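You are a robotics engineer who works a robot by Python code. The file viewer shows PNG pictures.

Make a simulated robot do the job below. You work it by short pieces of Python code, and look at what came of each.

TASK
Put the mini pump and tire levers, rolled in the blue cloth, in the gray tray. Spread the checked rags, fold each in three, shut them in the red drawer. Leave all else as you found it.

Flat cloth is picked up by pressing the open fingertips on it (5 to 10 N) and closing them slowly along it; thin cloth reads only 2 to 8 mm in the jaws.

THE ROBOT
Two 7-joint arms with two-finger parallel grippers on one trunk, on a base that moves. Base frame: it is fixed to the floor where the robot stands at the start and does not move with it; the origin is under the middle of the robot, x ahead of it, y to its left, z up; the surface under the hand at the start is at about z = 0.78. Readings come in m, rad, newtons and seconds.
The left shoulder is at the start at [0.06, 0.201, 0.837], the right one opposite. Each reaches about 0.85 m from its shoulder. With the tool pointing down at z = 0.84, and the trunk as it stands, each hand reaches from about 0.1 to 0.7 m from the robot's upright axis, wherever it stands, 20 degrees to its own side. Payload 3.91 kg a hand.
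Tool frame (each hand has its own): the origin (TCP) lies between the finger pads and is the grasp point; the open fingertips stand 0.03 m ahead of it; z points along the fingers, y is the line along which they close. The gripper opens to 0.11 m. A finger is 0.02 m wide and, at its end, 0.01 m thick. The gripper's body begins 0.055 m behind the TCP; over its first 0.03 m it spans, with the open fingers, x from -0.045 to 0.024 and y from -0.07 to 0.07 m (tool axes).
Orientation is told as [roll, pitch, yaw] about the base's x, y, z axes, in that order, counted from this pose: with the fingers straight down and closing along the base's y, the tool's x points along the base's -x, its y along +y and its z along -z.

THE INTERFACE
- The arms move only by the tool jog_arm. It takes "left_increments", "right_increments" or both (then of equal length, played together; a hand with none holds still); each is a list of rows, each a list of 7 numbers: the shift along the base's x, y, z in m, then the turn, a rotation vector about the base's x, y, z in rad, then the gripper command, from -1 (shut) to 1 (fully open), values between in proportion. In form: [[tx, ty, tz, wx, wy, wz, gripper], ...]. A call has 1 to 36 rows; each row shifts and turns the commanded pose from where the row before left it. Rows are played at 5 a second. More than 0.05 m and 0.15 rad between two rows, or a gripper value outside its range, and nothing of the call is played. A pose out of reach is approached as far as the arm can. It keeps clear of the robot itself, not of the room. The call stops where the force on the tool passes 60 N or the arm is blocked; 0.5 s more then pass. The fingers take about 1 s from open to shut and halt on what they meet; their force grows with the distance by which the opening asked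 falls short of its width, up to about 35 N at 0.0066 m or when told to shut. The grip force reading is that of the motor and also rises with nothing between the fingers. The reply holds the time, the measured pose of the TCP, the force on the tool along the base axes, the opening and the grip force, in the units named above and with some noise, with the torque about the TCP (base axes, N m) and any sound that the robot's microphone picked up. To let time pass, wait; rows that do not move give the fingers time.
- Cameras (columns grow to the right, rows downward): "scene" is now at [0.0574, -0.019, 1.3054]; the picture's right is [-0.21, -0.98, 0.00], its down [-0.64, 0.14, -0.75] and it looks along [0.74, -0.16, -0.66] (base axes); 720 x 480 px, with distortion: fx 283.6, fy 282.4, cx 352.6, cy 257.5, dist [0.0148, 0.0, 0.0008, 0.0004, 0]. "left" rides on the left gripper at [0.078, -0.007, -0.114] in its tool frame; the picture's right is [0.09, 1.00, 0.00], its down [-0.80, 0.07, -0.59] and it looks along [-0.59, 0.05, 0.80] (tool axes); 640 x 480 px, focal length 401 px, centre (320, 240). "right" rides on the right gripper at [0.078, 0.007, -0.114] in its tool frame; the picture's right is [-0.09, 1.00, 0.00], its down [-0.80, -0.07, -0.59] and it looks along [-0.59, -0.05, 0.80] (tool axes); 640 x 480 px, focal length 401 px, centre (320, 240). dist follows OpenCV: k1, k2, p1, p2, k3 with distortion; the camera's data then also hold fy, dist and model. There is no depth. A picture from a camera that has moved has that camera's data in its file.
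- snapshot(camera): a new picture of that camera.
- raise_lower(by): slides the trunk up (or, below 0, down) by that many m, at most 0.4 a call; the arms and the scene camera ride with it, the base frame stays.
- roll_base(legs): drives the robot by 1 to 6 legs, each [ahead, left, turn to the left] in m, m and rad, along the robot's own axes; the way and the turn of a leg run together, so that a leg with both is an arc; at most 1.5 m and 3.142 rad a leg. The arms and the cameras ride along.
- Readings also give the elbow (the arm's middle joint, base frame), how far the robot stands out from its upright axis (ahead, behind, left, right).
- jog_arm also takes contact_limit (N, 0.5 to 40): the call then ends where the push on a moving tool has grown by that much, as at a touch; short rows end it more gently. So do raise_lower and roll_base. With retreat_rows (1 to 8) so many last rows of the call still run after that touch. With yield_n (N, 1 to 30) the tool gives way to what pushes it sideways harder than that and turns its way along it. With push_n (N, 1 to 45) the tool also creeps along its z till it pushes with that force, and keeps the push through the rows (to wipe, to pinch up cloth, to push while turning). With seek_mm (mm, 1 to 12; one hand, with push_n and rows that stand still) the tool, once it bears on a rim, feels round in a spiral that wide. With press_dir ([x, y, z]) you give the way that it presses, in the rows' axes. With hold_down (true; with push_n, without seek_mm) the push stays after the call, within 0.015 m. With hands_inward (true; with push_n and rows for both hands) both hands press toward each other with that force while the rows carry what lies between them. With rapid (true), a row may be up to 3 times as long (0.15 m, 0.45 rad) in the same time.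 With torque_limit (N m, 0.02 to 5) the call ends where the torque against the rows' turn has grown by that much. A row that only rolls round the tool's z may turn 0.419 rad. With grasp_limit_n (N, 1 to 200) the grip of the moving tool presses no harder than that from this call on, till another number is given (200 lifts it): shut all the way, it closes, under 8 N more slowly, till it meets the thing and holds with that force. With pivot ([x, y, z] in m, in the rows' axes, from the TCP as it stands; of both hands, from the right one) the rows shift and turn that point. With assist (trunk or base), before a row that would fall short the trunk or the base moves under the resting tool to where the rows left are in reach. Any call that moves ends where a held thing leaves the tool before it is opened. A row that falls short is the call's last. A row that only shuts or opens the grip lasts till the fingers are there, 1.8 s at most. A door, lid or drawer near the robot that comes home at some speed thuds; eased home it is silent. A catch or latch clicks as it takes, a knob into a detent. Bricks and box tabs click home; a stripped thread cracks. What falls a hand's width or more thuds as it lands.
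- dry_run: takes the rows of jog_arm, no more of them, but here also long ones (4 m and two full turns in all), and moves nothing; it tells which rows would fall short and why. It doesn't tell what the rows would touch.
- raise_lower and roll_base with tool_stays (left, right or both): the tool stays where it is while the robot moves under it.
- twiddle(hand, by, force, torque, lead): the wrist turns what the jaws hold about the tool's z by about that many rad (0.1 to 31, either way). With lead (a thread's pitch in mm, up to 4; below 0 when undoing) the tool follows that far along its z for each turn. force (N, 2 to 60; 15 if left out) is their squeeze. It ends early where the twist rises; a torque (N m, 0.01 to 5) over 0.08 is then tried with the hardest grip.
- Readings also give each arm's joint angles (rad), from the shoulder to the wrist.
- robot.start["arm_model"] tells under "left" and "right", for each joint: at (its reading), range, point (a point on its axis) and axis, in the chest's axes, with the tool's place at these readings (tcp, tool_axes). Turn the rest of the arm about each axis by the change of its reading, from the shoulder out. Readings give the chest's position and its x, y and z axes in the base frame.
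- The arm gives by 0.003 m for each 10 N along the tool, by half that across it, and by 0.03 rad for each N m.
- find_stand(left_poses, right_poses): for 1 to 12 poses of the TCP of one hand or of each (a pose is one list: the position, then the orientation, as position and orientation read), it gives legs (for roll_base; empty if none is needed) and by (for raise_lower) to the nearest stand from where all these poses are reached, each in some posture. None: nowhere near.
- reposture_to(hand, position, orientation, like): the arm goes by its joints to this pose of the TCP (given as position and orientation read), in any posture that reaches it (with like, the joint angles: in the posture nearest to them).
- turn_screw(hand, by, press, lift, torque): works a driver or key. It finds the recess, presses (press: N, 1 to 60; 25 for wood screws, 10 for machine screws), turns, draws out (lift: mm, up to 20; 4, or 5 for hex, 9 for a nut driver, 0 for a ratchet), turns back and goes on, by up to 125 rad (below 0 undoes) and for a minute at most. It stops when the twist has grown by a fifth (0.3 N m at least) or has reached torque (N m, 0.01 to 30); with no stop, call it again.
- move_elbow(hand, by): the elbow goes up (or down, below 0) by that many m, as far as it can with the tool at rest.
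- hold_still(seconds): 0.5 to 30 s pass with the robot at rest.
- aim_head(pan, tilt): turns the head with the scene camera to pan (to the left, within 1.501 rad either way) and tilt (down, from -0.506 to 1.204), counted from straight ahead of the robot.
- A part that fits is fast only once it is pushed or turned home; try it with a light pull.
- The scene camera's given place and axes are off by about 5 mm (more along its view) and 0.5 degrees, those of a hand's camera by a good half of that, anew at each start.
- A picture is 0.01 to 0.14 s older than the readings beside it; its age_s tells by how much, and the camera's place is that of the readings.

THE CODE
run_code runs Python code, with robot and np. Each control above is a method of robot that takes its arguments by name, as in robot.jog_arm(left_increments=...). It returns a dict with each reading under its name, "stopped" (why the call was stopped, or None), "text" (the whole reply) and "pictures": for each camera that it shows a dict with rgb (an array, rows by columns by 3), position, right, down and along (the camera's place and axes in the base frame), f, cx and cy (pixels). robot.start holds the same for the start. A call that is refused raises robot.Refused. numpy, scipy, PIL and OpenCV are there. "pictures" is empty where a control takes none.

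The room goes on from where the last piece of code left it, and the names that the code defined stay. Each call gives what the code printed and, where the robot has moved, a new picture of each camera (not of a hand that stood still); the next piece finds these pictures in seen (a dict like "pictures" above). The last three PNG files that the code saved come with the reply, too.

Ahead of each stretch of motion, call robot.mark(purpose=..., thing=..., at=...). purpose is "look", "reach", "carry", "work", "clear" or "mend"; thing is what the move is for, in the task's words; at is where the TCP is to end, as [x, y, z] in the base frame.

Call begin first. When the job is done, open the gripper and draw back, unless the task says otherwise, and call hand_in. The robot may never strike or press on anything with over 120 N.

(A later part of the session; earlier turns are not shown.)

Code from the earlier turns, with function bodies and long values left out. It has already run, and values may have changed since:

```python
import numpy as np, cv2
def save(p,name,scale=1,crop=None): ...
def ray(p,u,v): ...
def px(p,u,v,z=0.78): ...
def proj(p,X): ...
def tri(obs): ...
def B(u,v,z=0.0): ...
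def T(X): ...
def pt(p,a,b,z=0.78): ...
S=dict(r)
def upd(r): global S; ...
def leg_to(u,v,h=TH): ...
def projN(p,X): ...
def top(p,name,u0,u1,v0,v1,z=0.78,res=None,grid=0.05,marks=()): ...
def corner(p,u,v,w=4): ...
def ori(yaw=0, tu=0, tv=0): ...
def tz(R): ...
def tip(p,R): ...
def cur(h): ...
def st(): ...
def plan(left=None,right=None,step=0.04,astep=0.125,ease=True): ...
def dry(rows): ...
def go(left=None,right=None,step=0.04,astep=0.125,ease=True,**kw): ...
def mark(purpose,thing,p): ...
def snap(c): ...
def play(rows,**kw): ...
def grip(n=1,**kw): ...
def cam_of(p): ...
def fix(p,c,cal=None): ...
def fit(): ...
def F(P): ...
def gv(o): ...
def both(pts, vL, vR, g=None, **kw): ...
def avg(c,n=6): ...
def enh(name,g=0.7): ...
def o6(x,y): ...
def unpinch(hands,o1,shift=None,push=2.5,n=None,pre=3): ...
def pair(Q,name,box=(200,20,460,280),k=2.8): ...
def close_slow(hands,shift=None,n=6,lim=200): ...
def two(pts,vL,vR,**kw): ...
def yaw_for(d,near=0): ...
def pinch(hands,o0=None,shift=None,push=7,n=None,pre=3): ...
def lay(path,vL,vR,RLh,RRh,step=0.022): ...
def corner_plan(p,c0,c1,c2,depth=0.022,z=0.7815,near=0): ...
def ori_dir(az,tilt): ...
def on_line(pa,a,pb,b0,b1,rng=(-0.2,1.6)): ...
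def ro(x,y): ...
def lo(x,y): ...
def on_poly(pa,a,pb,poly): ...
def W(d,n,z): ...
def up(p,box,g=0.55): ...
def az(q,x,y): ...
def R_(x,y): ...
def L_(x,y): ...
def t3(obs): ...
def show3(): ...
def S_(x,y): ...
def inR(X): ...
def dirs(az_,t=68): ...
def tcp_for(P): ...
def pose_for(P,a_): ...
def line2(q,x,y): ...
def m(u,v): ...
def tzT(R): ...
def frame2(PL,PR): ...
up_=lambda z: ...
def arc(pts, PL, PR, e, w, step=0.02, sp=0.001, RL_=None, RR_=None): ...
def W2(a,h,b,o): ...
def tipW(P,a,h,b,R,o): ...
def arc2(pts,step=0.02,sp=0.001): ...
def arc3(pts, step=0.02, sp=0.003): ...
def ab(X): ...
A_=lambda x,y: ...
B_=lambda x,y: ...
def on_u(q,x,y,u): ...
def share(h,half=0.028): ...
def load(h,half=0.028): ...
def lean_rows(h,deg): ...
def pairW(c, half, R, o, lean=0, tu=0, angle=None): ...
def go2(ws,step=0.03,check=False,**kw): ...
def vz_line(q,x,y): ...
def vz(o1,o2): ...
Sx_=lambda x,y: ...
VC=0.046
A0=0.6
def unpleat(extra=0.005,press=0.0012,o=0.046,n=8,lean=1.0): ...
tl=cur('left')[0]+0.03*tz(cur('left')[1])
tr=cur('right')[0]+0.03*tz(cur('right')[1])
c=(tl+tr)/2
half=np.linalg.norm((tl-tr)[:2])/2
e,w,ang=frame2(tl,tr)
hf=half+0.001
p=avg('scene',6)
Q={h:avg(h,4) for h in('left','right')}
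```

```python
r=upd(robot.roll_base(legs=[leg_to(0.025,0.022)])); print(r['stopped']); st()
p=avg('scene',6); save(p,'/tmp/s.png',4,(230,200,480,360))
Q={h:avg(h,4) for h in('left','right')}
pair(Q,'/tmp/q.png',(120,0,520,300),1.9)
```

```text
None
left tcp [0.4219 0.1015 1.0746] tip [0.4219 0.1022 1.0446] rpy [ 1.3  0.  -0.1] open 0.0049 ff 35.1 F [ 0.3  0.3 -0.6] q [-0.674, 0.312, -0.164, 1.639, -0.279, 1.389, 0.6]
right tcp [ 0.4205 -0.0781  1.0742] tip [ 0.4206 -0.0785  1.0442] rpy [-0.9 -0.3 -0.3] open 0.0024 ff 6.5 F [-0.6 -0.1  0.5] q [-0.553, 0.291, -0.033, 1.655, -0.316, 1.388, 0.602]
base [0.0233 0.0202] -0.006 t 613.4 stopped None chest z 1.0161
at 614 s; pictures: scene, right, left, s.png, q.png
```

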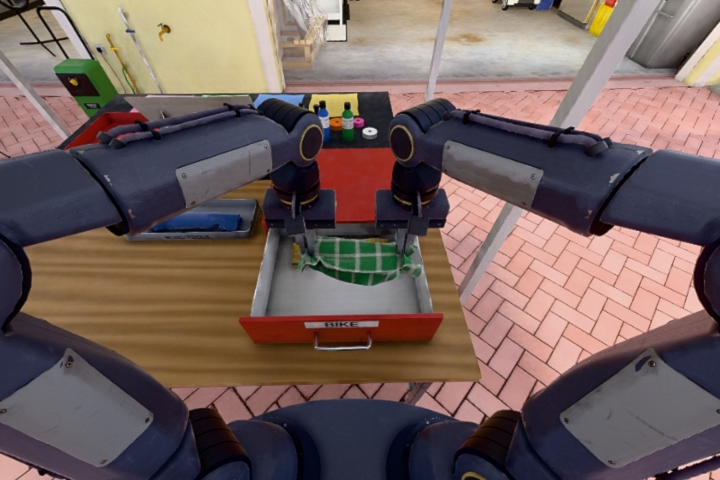

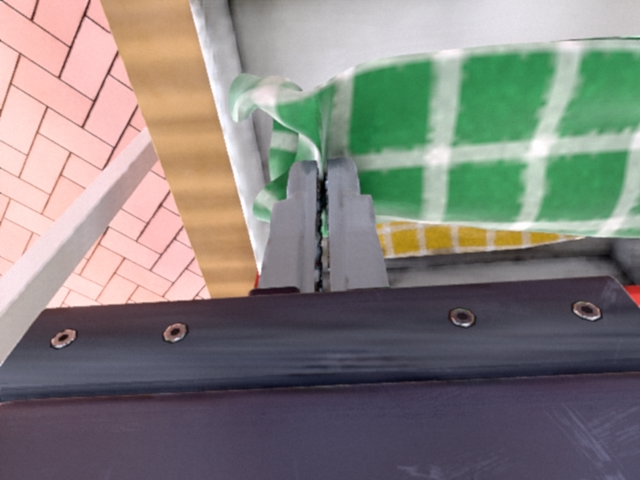

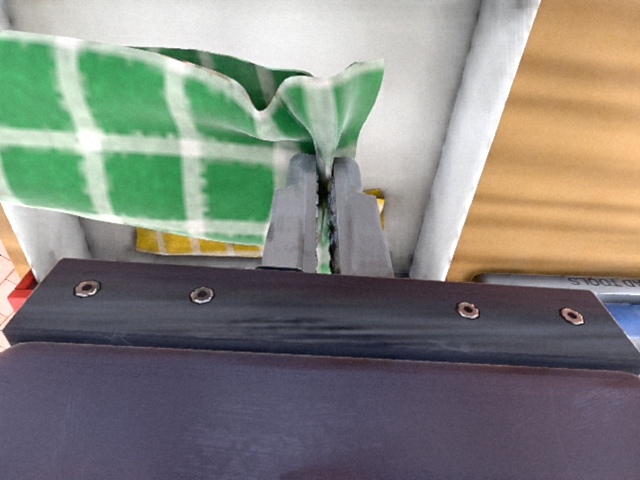

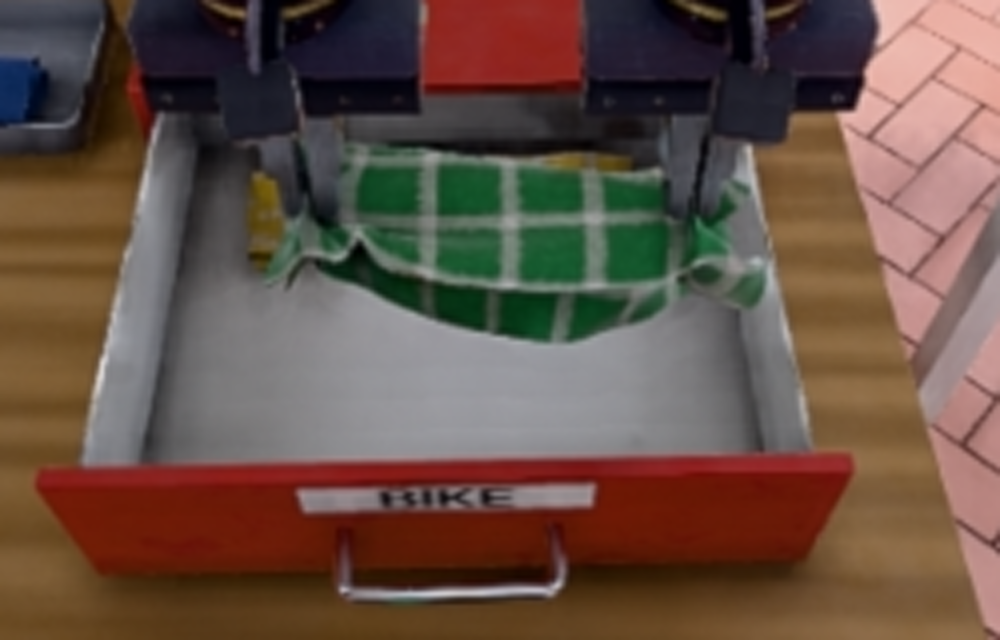

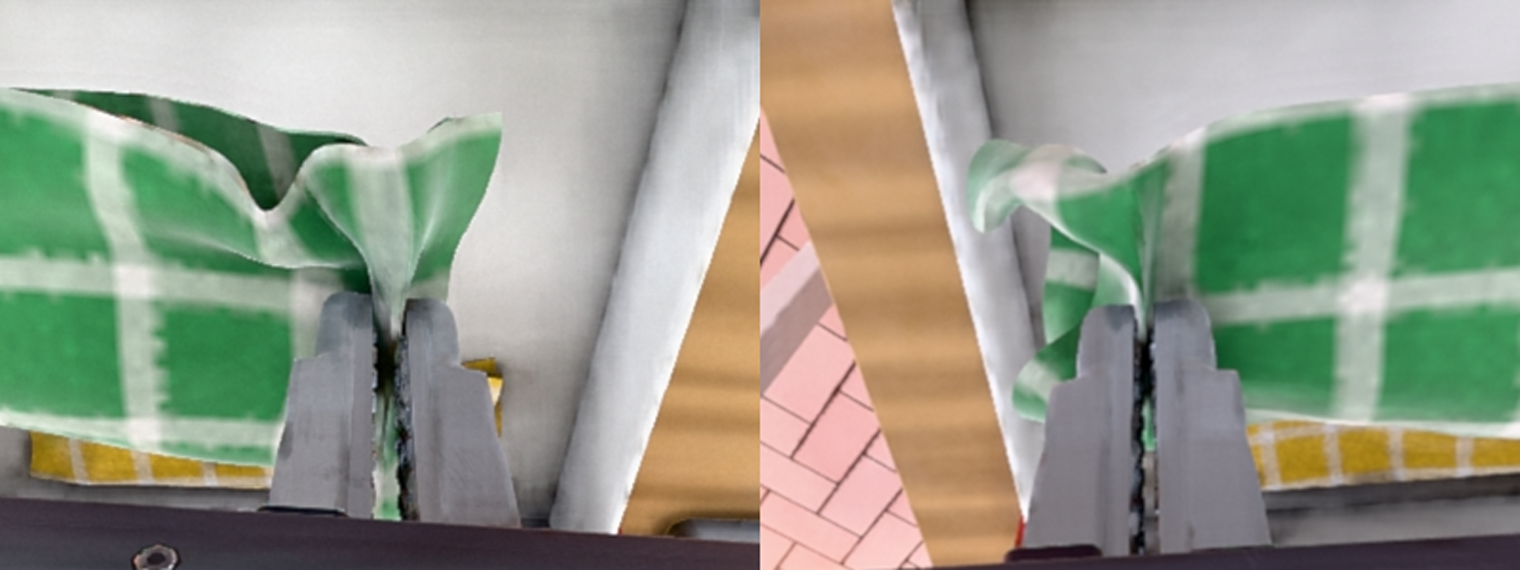

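```python
mark('carry','green checked rag',(0.505,VC+hf,0.835))
ws=[pairW((0.412,0.010,0.96),hf,None,0,0.9,0,A0),pairW((0.415,0.010,0.905),hf,None,0,0.9,0,A0),pairW((0.46,0.028,0.875),hf,None,0,0.9,0,A0),pairW((0.497,0.046,0.848),hf,None,0,0.9,0,A0)]
rows=plan([x[0] for x in ws],[x[1] for x in ws],step=[0.03,0.018,0.012,0.012])
print(dry(rows)['text'][:100]); r=play(rows)
st()
p=avg('scene',6); save(p,'/tmp/s.png',5,(230,200,480,360))
Q={h:avg(h,4) for h in('left','right')}
pair(Q,'/tmp/q.png',(120,0,520,300),1.9)
```

```text
every row is in reach
left tcp [0.496  0.1353 0.878 ] tip [0.4961 0.1358 0.848 ] rpy [ 0.9 -0.2  0.6] open 0.0049 ff 34.4 F [ 0.1 -0.2 -0.4] q [-0.396, 0.681, -0.206, 1.728, -0.305, 0.848, 0.464]
right tcp [ 0.4973 -0.0439  0.8779] tip [ 0.4973 -0.0445  0.8479] rpy [-1.  -0.1  0.5] open 0.0024 ff 6.5 F [-0.6 -0.1  0.5] q [-0.428, 0.761, -0.079, 1.648, -0.372, 0.901, 0.604]
base [0.0233 0.0201] -0.006 t 617.4 stopped None chest z 1.0161
at 617 s; pictures: scene, right, left, s.png, q.png
```

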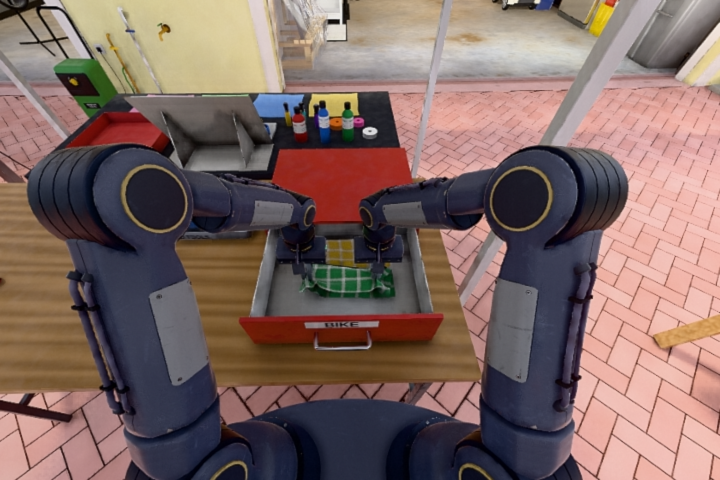

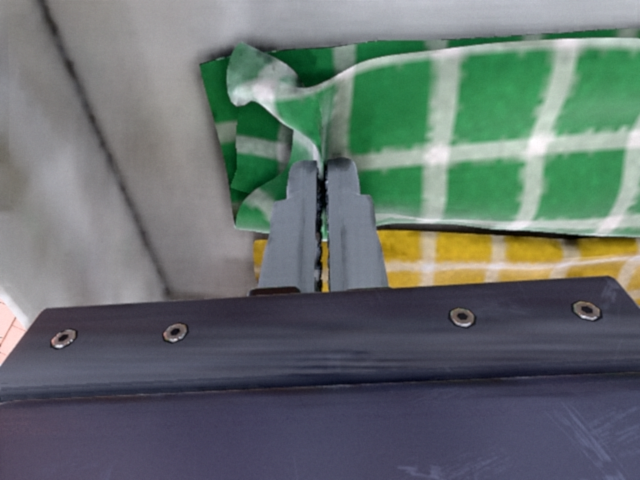

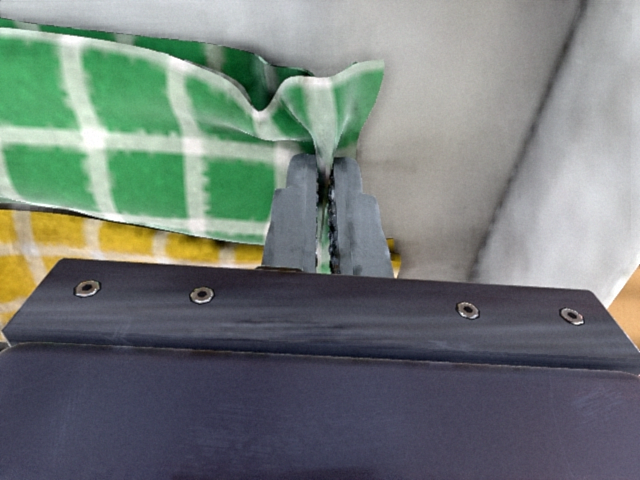

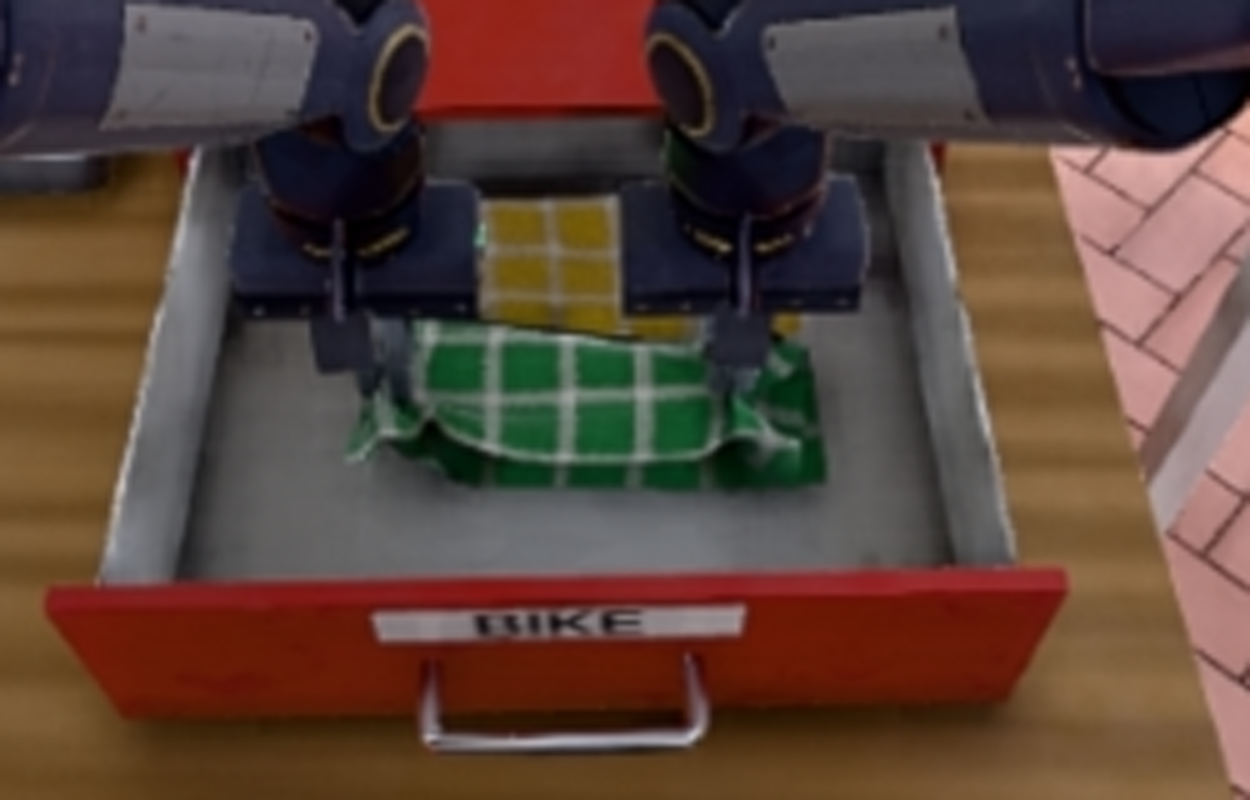

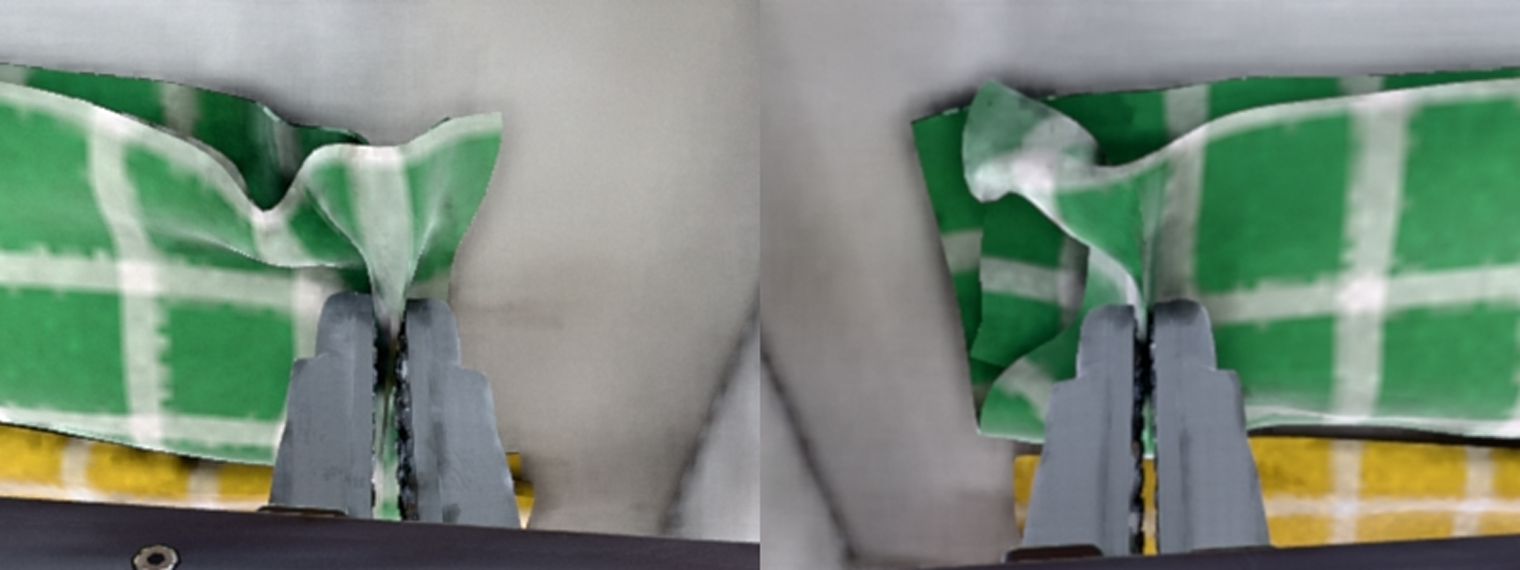

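```python
for n,(c_,a,b,z) in {'nearR':('right',200,64,0.803),'near':('right',640,29,0.803),'farR':('right',236,229,0.806),'inner farR':('right',231,188,0.805),'ynear':('right',450,232,0.805),'nearL':('left',120,36,0.803),'nearL2':('left',240,50,0.803),'yL':('left',394,239,0.805)}.items():
    print(n, np.round(pt(Q[c_],a,b,z),4))
```

```text
nearR [ 0.4596 -0.0961  0.803 ]
near [0.4599 0.0903 0.803 ]
farR [ 0.547  -0.0975  0.806 ]
inner farR [ 0.5212 -0.095   0.805 ]
ynear [0.5579 0.0233 0.805 ]
nearL [0.4597 0.0471 0.803 ]
nearL2 [0.4604 0.098  0.803 ]
yL [0.555  0.1865 0.805 ]
at 617 s; pictures: none, as the robot has not moved
```

```python
Rl=ori(A0,0,0.3);Rr=ori(A0,0,-0.3)
go(left=[(tip([0.501,0.137,0.830],Rl),Rl,0)],right=[(tip([0.502,-0.045,0.830],Rr),Rr,0)],step=0.012)
r=go(left=[(tip([0.502,0.133,0.806],Rl),Rl,0)],right=[(tip([0.503,-0.037,0.806],Rr),Rr,0)],step=0.004,contact_limit=4)
st()
Q={h:avg(h,4) for h in('left','right')}
pair(Q,'/tmp/q.png',(120,0,520,300),1.9)
```

```text
left tcp [0.502  0.1332 0.836 ] tip [0.5021 0.1331 0.806 ] rpy [-0.3 -0.   0.6] open 0.0049 ff 35.1 F [0.5 0.4 0.2] q [-0.349, 0.775, -0.201, 1.723, -0.297, 0.745, 0.449]
right tcp [ 0.5035 -0.0374  0.8353] tip [ 0.5035 -0.0373  0.8053] rpy [ 0.2 -0.1  0.5] open 0.0024 ff 6.3 F [-0.6 -0.5  0.7] q [-0.4, 0.857, -0.084, 1.639, -0.372, 0.798, 0.604]
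base [0.0233 0.0201] -0.006 t 620.4 stopped None chest z 1.0161
at 620 s; pictures: scene, right, left, q.png
```

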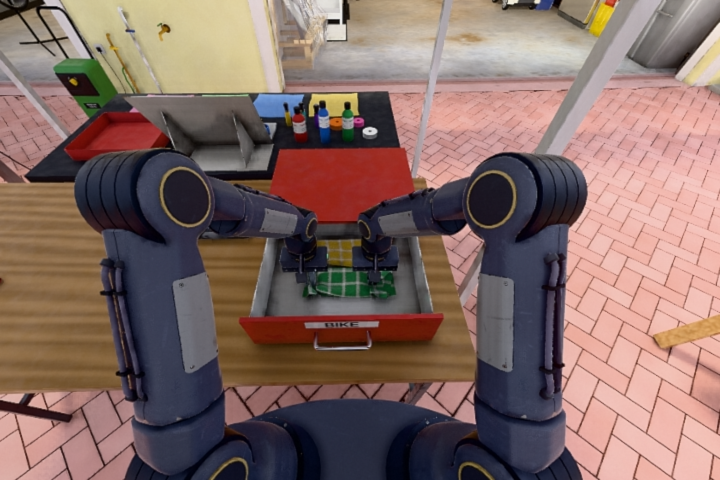

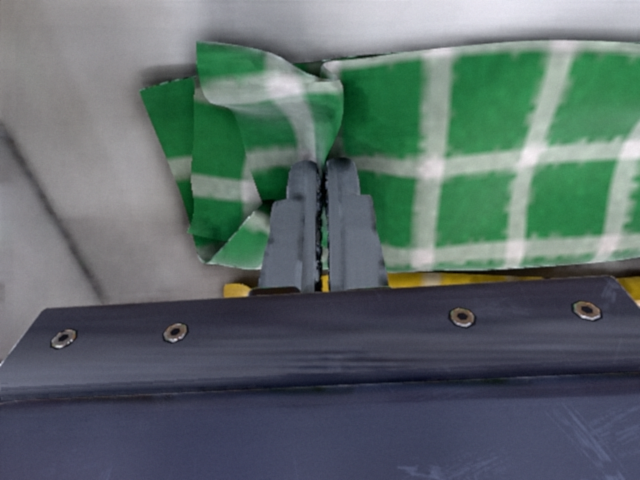

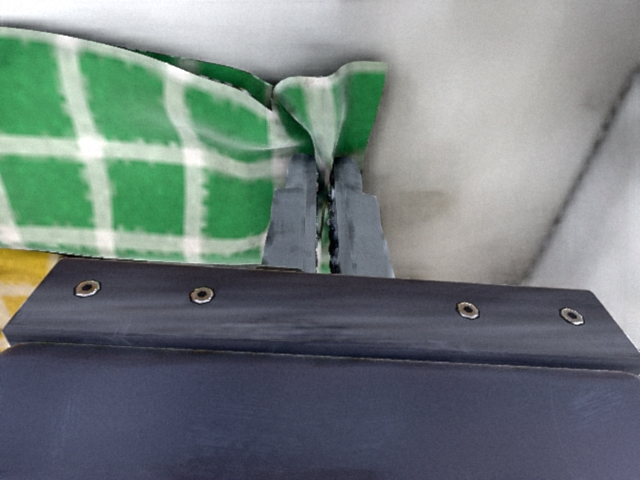

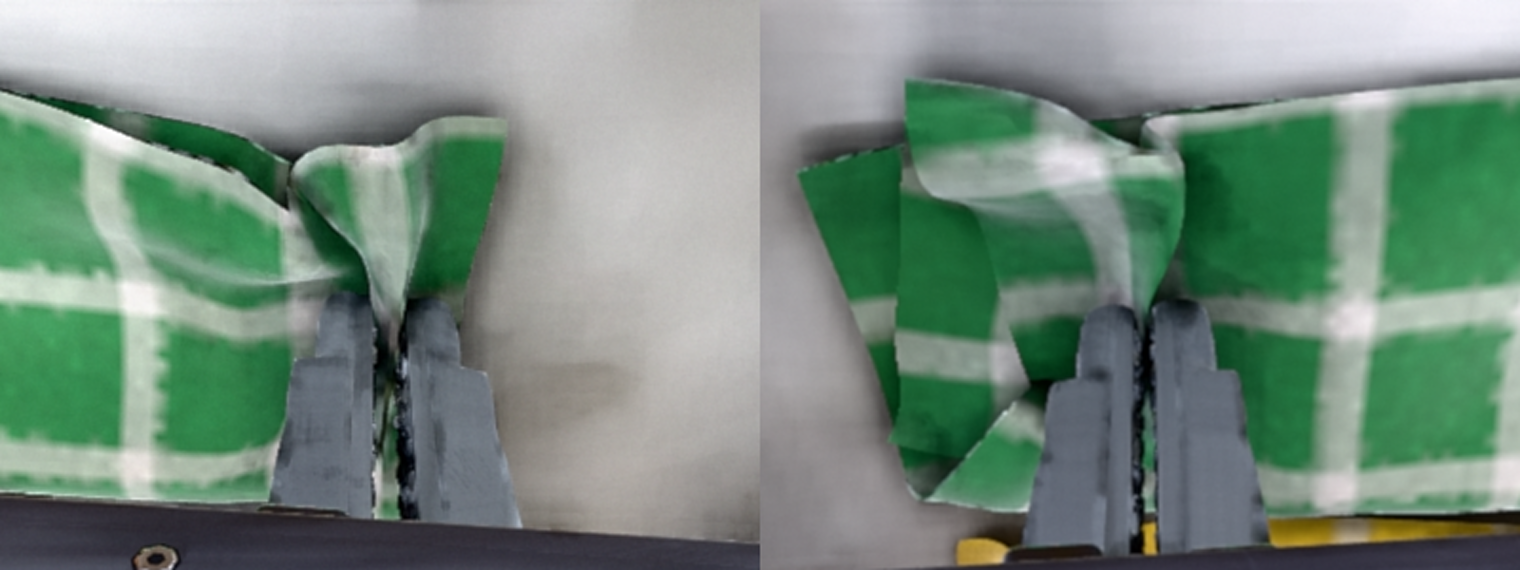

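```python
w0=np.array([-np.sin(np.radians(A0)),np.cos(np.radians(A0)),0])
def unpleat2(ex={'left':0.002,'right':0.004},push=7,n=10,pre=4,o=0.046,lean={'left':0,'right':0}):
    rows={}
    for h,sg in(('left',1),('right',-1)):
        d=B(*(sg*(0.020+ex[h])*w0))/n; rv=B(-sg*np.radians(lean[h]),0,0)/pre
        rows[h]=[[0,0,0,*map(float,rv),-1.0]]*pre+[[*map(float,d),0,0,0,gv(0.005+(o-0.005)*(i+1)/n)] for i in range(n)]+[[0,0,0,0,0,0,gv(o)]]*2
    return play(rows,push_n=push)
mark('work','green checked rag',(0.502,0.155,0.834))
r=unpleat2(lean={'left':0.5,'right':0.5}); st()
for h in('left','right'): print(h,load(h))
Q={h:avg(h,4) for h in('left','right')}
pair(Q,'/tmp/q.png',(120,0,520,300),1.9)
```

```text
left tcp [0.5029 0.1535 0.8323] tip [0.5028 0.153  0.8023] rpy [-0.9  0.1  0.4] open 0.0455 ff 0.0 F [ 0.2 -2.9  6.2] q [-0.293, 0.761, -0.195, 1.731, -0.295, 0.731, 0.393]
right tcp [ 0.5039 -0.0596  0.8327] tip [ 0.504  -0.0592  0.8027] rpy [ 0.9 -0.2  1. ] open 0.0451 ff 0.1 F [-1.   3.   7.2] q [-0.347, 0.833, -0.084, 1.667, -0.377, 0.775, 0.548]
base [0.0232 0.0201] -0.006 t 623.8 stopped None chest z 1.0161
left (np.float64(5.225161982554321), np.float64(0.9748380174456788))
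right (np.float64(1.1979199448842541), np.float64(6.002080055115746))
at 624 s; pictures: scene, right, left, q.png
```

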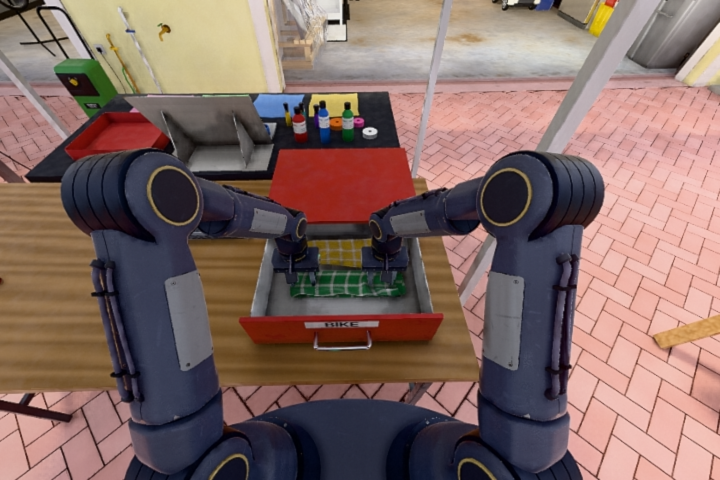

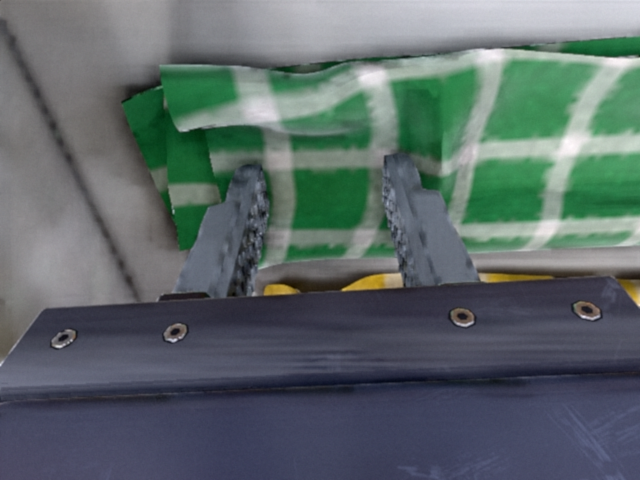

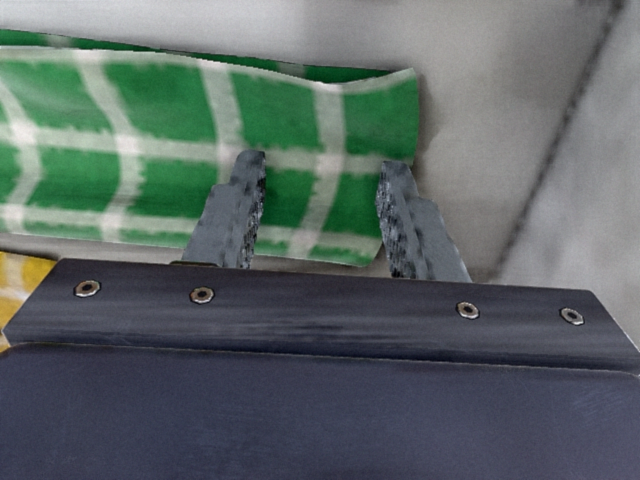

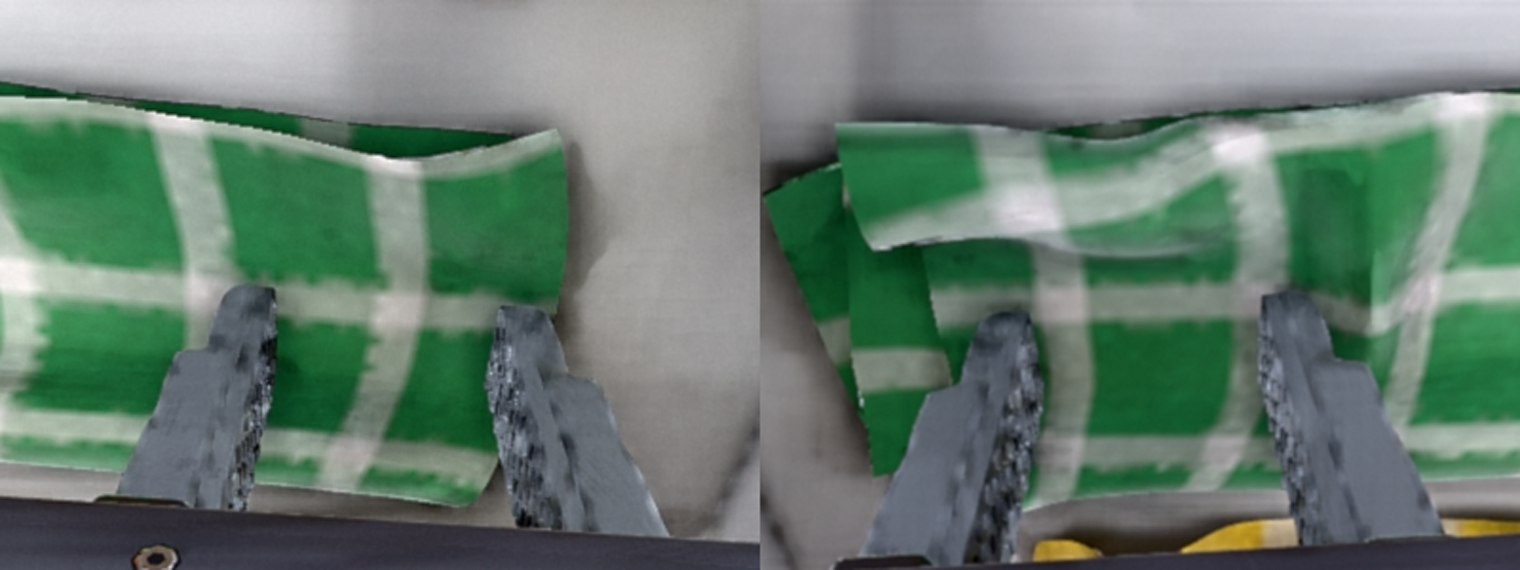

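```python
mark('work','green checked rag',(0.475,-0.068,0.838))
d=B(*(-0.011*w0))/4
r=play({'right':[[*map(float,d),0,0,0,gv(0.046)]]*4+[[0,0,0,0,0,0,gv(0.046)]]},push_n=5)
st()
Q['right']=avg('right',4); save(Q['right'],'/tmp/r0.png',2.4,(100,10,600,300))
p0,R_=cur('right'); Rr=ori(A0,0,0)
tp=p0+0.03*tz(R_)
o=np.array([0,0.0015,0.0012])
wp=[(tip(o+[tp[0],tp[1]+0.002,0.8085],Rr),Rr,0.046),(tip(o+[0.472,tp[1]+0.002,0.8075],Rr),Rr,0.046),(tip(o+[0.470,tp[1]+0.004,0.84],Rr),Rr,0.046)]
go(right=wp,step=[0.008,0.008,0.015]); st()
Q['right']=avg('right',4); save(Q['right'],'/tmp/r.png',2.4,(100,10,600,300))
```

```text
left tcp [0.5029 0.1535 0.8323] tip [0.5028 0.153  0.8023] rpy [-0.9  0.1  0.4] open 0.0458 ff 0.0 F [ 0.1 -3.   6.4] q [-0.293, 0.761, -0.195, 1.731, -0.295, 0.731, 0.393]
right tcp [ 0.5037 -0.0703  0.833 ] tip [ 0.5037 -0.0698  0.803 ] rpy [ 0.9 -0.1  1.1] open 0.0455 ff 0.1 F [-0.8  3.   5.3] q [-0.326, 0.819, -0.086, 1.677, -0.379, 0.77, 0.525]
base [0.0233 0.0202] -0.006 t 625.0 stopped None chest z 1.0161
left tcp [0.503  0.1541 0.8322] tip [0.503  0.1537 0.8022] rpy [-0.8  0.1  0.4] open 0.0458 ff 0.1 F [ 0.  -1.1  6.2] q [-0.293, 0.761, -0.197, 1.731, -0.297, 0.731, 0.393]
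right tcp [ 0.4699 -0.0664  0.8695] tip [ 0.4699 -0.0663  0.8395] rpy [0.1 0.  0.3] open 0.0458 ff 0.0 F [-0.9 -0.   0.4] q [-0.403, 0.693, -0.096, 1.787, -0.374, 0.813, 0.588]
base [0.0233 0.0201] -0.006 t 627.3 stopped None chest z 1.0161
at 627 s; pictures: scene, right, r0.png, r.png
```

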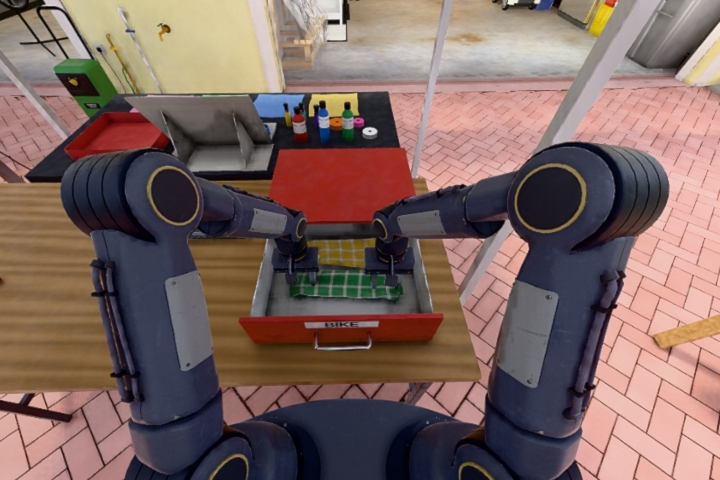

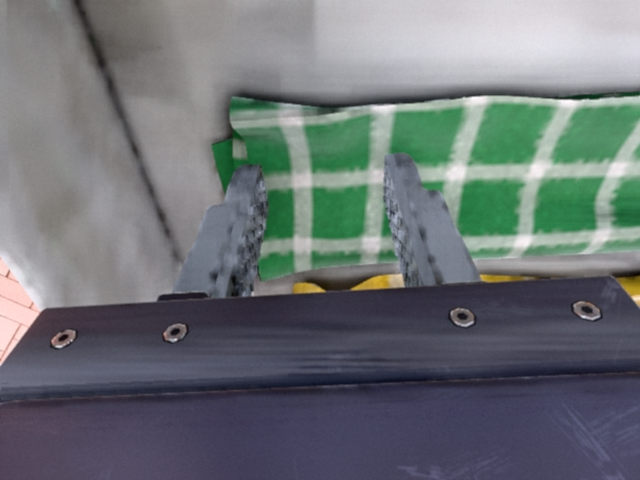

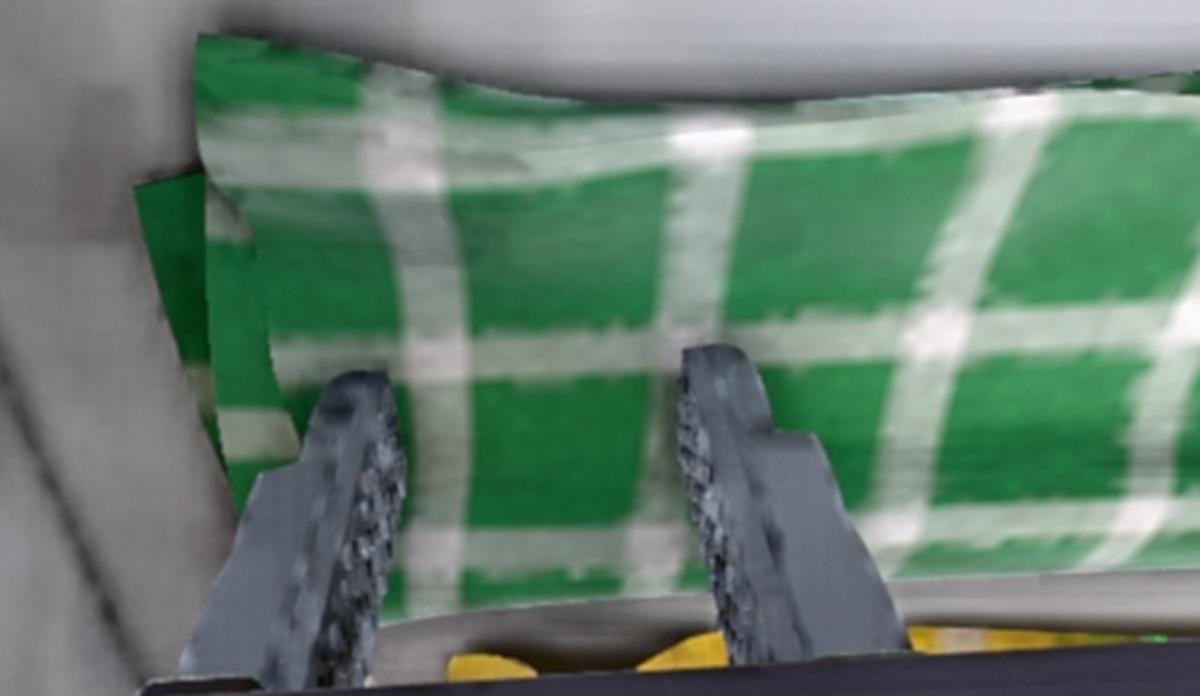

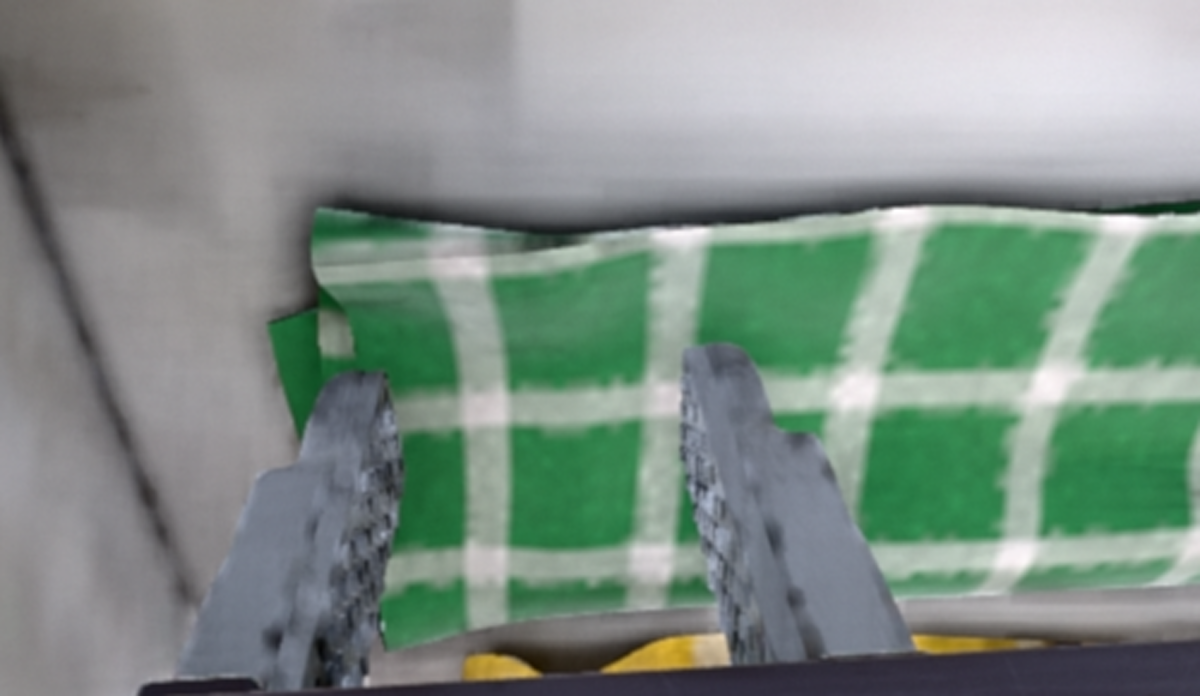

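```python
mark('clear','green checked rag',(0.47,0.26,0.975))
Rl=ori(5.3,0,-0.8);Rr=ori(5.3,0,0.5)
rows=plan(left=[([0.503,0.154,0.87],None,0.046),([0.495,0.165,0.96],None,0.05),([0.472,0.258,0.985],Rl,0.056)],
          right=[([0.470,-0.066,0.89],None,0.046),([0.478,-0.05,0.96],None,0.05),([0.492,0.05,0.985],Rr,0.056)],step=[0.02,0.035,0.035])
print(dry(rows)['text'][:80]); play(rows); st()
p=avg('scene',6); save(p,'/tmp/s.png',5,(230,200,480,360))
Q={h:avg(h,4) for h in('left','right')}
top(Q['right'],'/tmp/t.png',0.40,0.70,-0.17,0.26,z=0.805)
```

```text
every row is in reach
left tcp [0.4712 0.2594 0.982 ] tip [0.4712 0.2597 0.952 ] rpy [0.7 0.  5.5] open 0.056 ff 0.1 F [ 0.3  0.3 -0.6] q [-0.26, 0.333, -0.255, 1.73, -0.314, 1.114, 0.267]
right tcp [0.4922 0.0506 0.9853] tip [0.492  0.0503 0.9553] rpy [-0.6  0.5  5.2] open 0.0549 ff 0.0 F [-0.6 -0.2  0.5] q [-0.611, 0.756, -0.003, 1.367, -0.304, 1.251, 0.639]
base [0.0232 0.0201] -0.006 t 630.0 stopped None chest z 1.0161
at 630 s; pictures: scene, right, left, s.png, t.png
```

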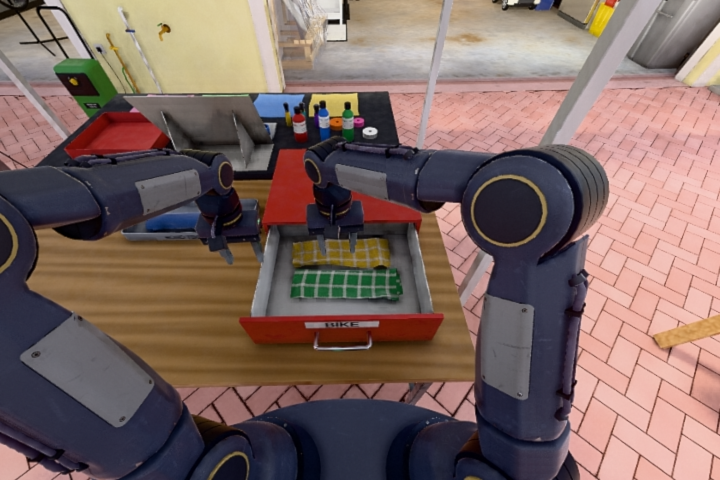

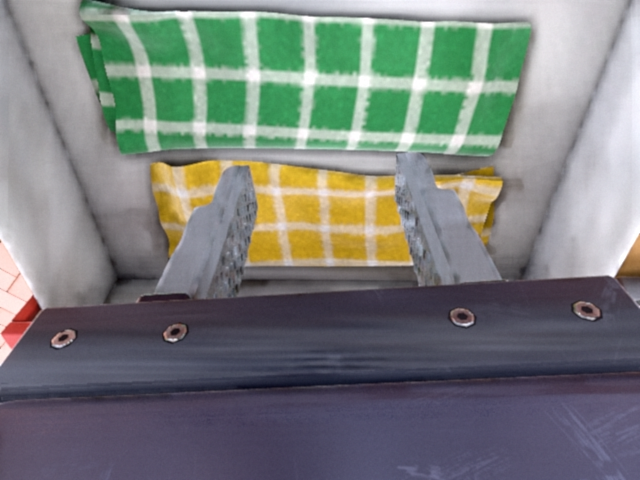

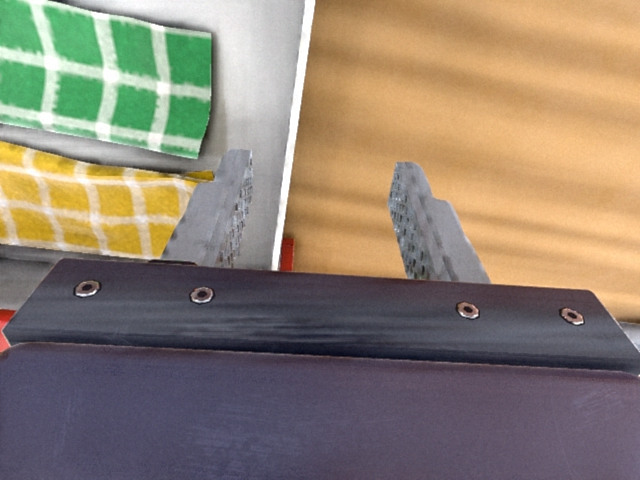

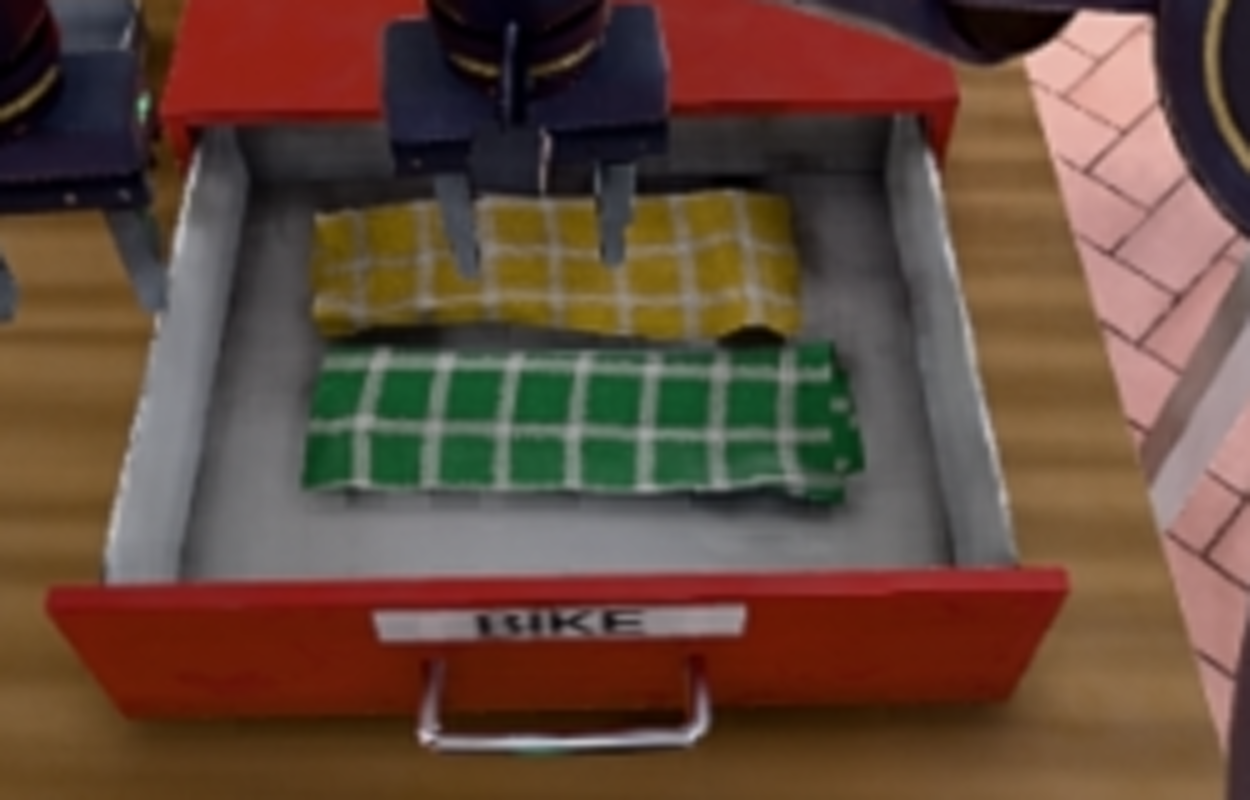

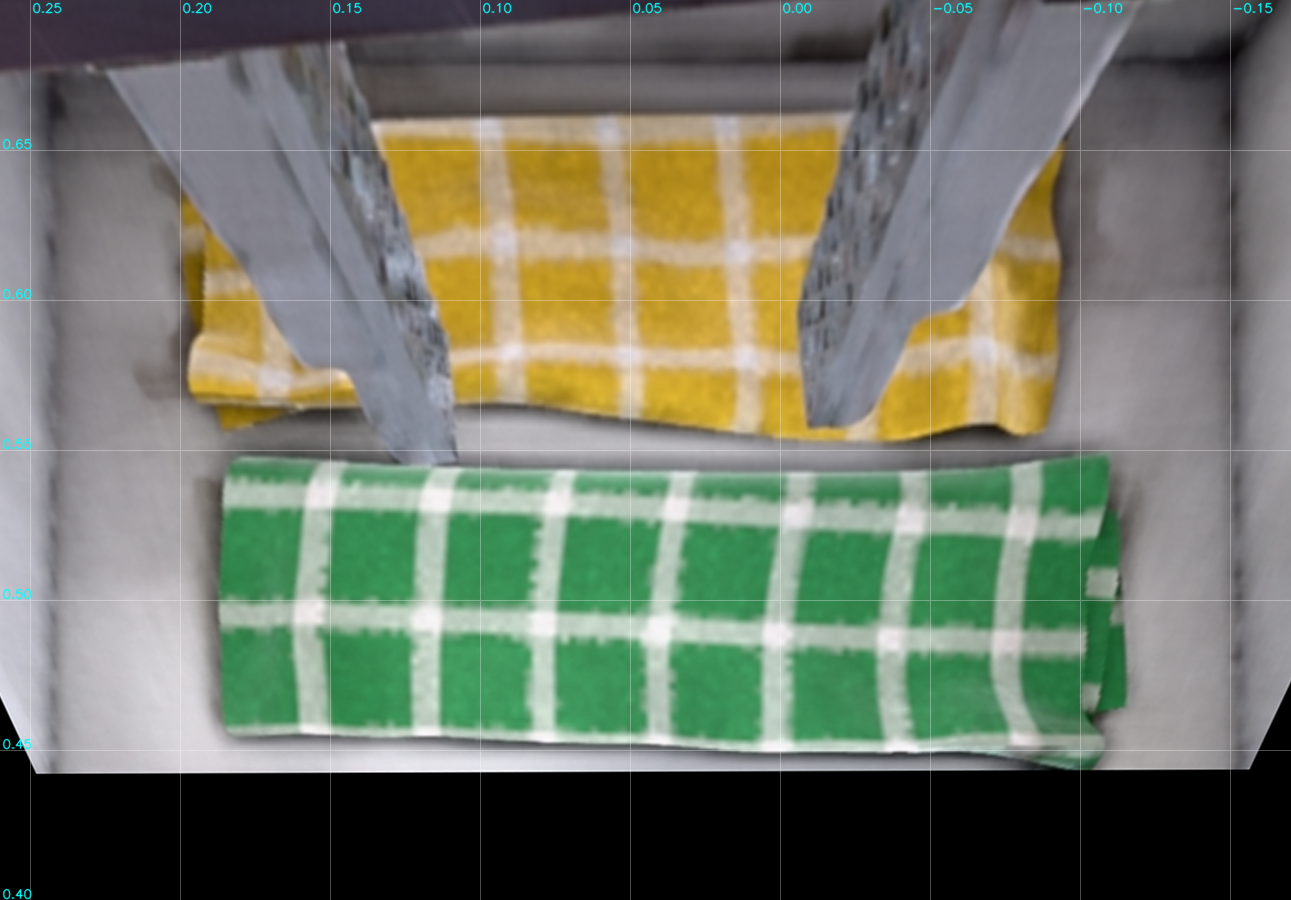

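```python
print({k:v for k,v in S.items() if 'elbow' in k or 'stands' in k})
print('elbow L',T(S['left_elbow']) if 'left_elbow' in S else None)
mark('reach','red checked rag',(0.471,1.27,0.982))
r=upd(robot.roll_base(legs=[leg_to(0.025,1.025)])); print(r['stopped']); st()
p=avg('scene',6); top(p,'/tmp/s.png',0.35,0.62,0.95,1.40,z=0.785)
Q={h:avg(h,4) for h in('left','right')}
pair(Q,'/tmp/q.png',(0,0,640,300),1.25)
```

```text
{'left_elbow': [0.266, 0.24, 1.326], 'right_elbow': [0.223, -0.211, 1.293], 'stands out': [0.52, 0.29, 0.35, 0.3]}
elbow L [0.1926 0.3021 1.326 ]
None
left tcp [0.4752 1.2853 0.9819] tip [0.4752 1.2857 0.9519] rpy [0.7 0.  5.8] open 0.056 ff 0.0 F [ 0.6  0.6 -0.4] q [-0.262, 0.333, -0.253, 1.73, -0.314, 1.114, 0.269]
right tcp [0.4974 1.0771 0.9853] tip [0.4972 1.0768 0.9553] rpy [-0.7  0.5  5.5] open 0.0549 ff 0.0 F [-0.7 -0.1  0.6] q [-0.611, 0.754, -0.003, 1.368, -0.304, 1.251, 0.639]
base [0.0272 1.0436] 0.0 t 635.2 stopped None chest z 1.0161
at 635 s; pictures: scene, right, left, s.png, q.png
```

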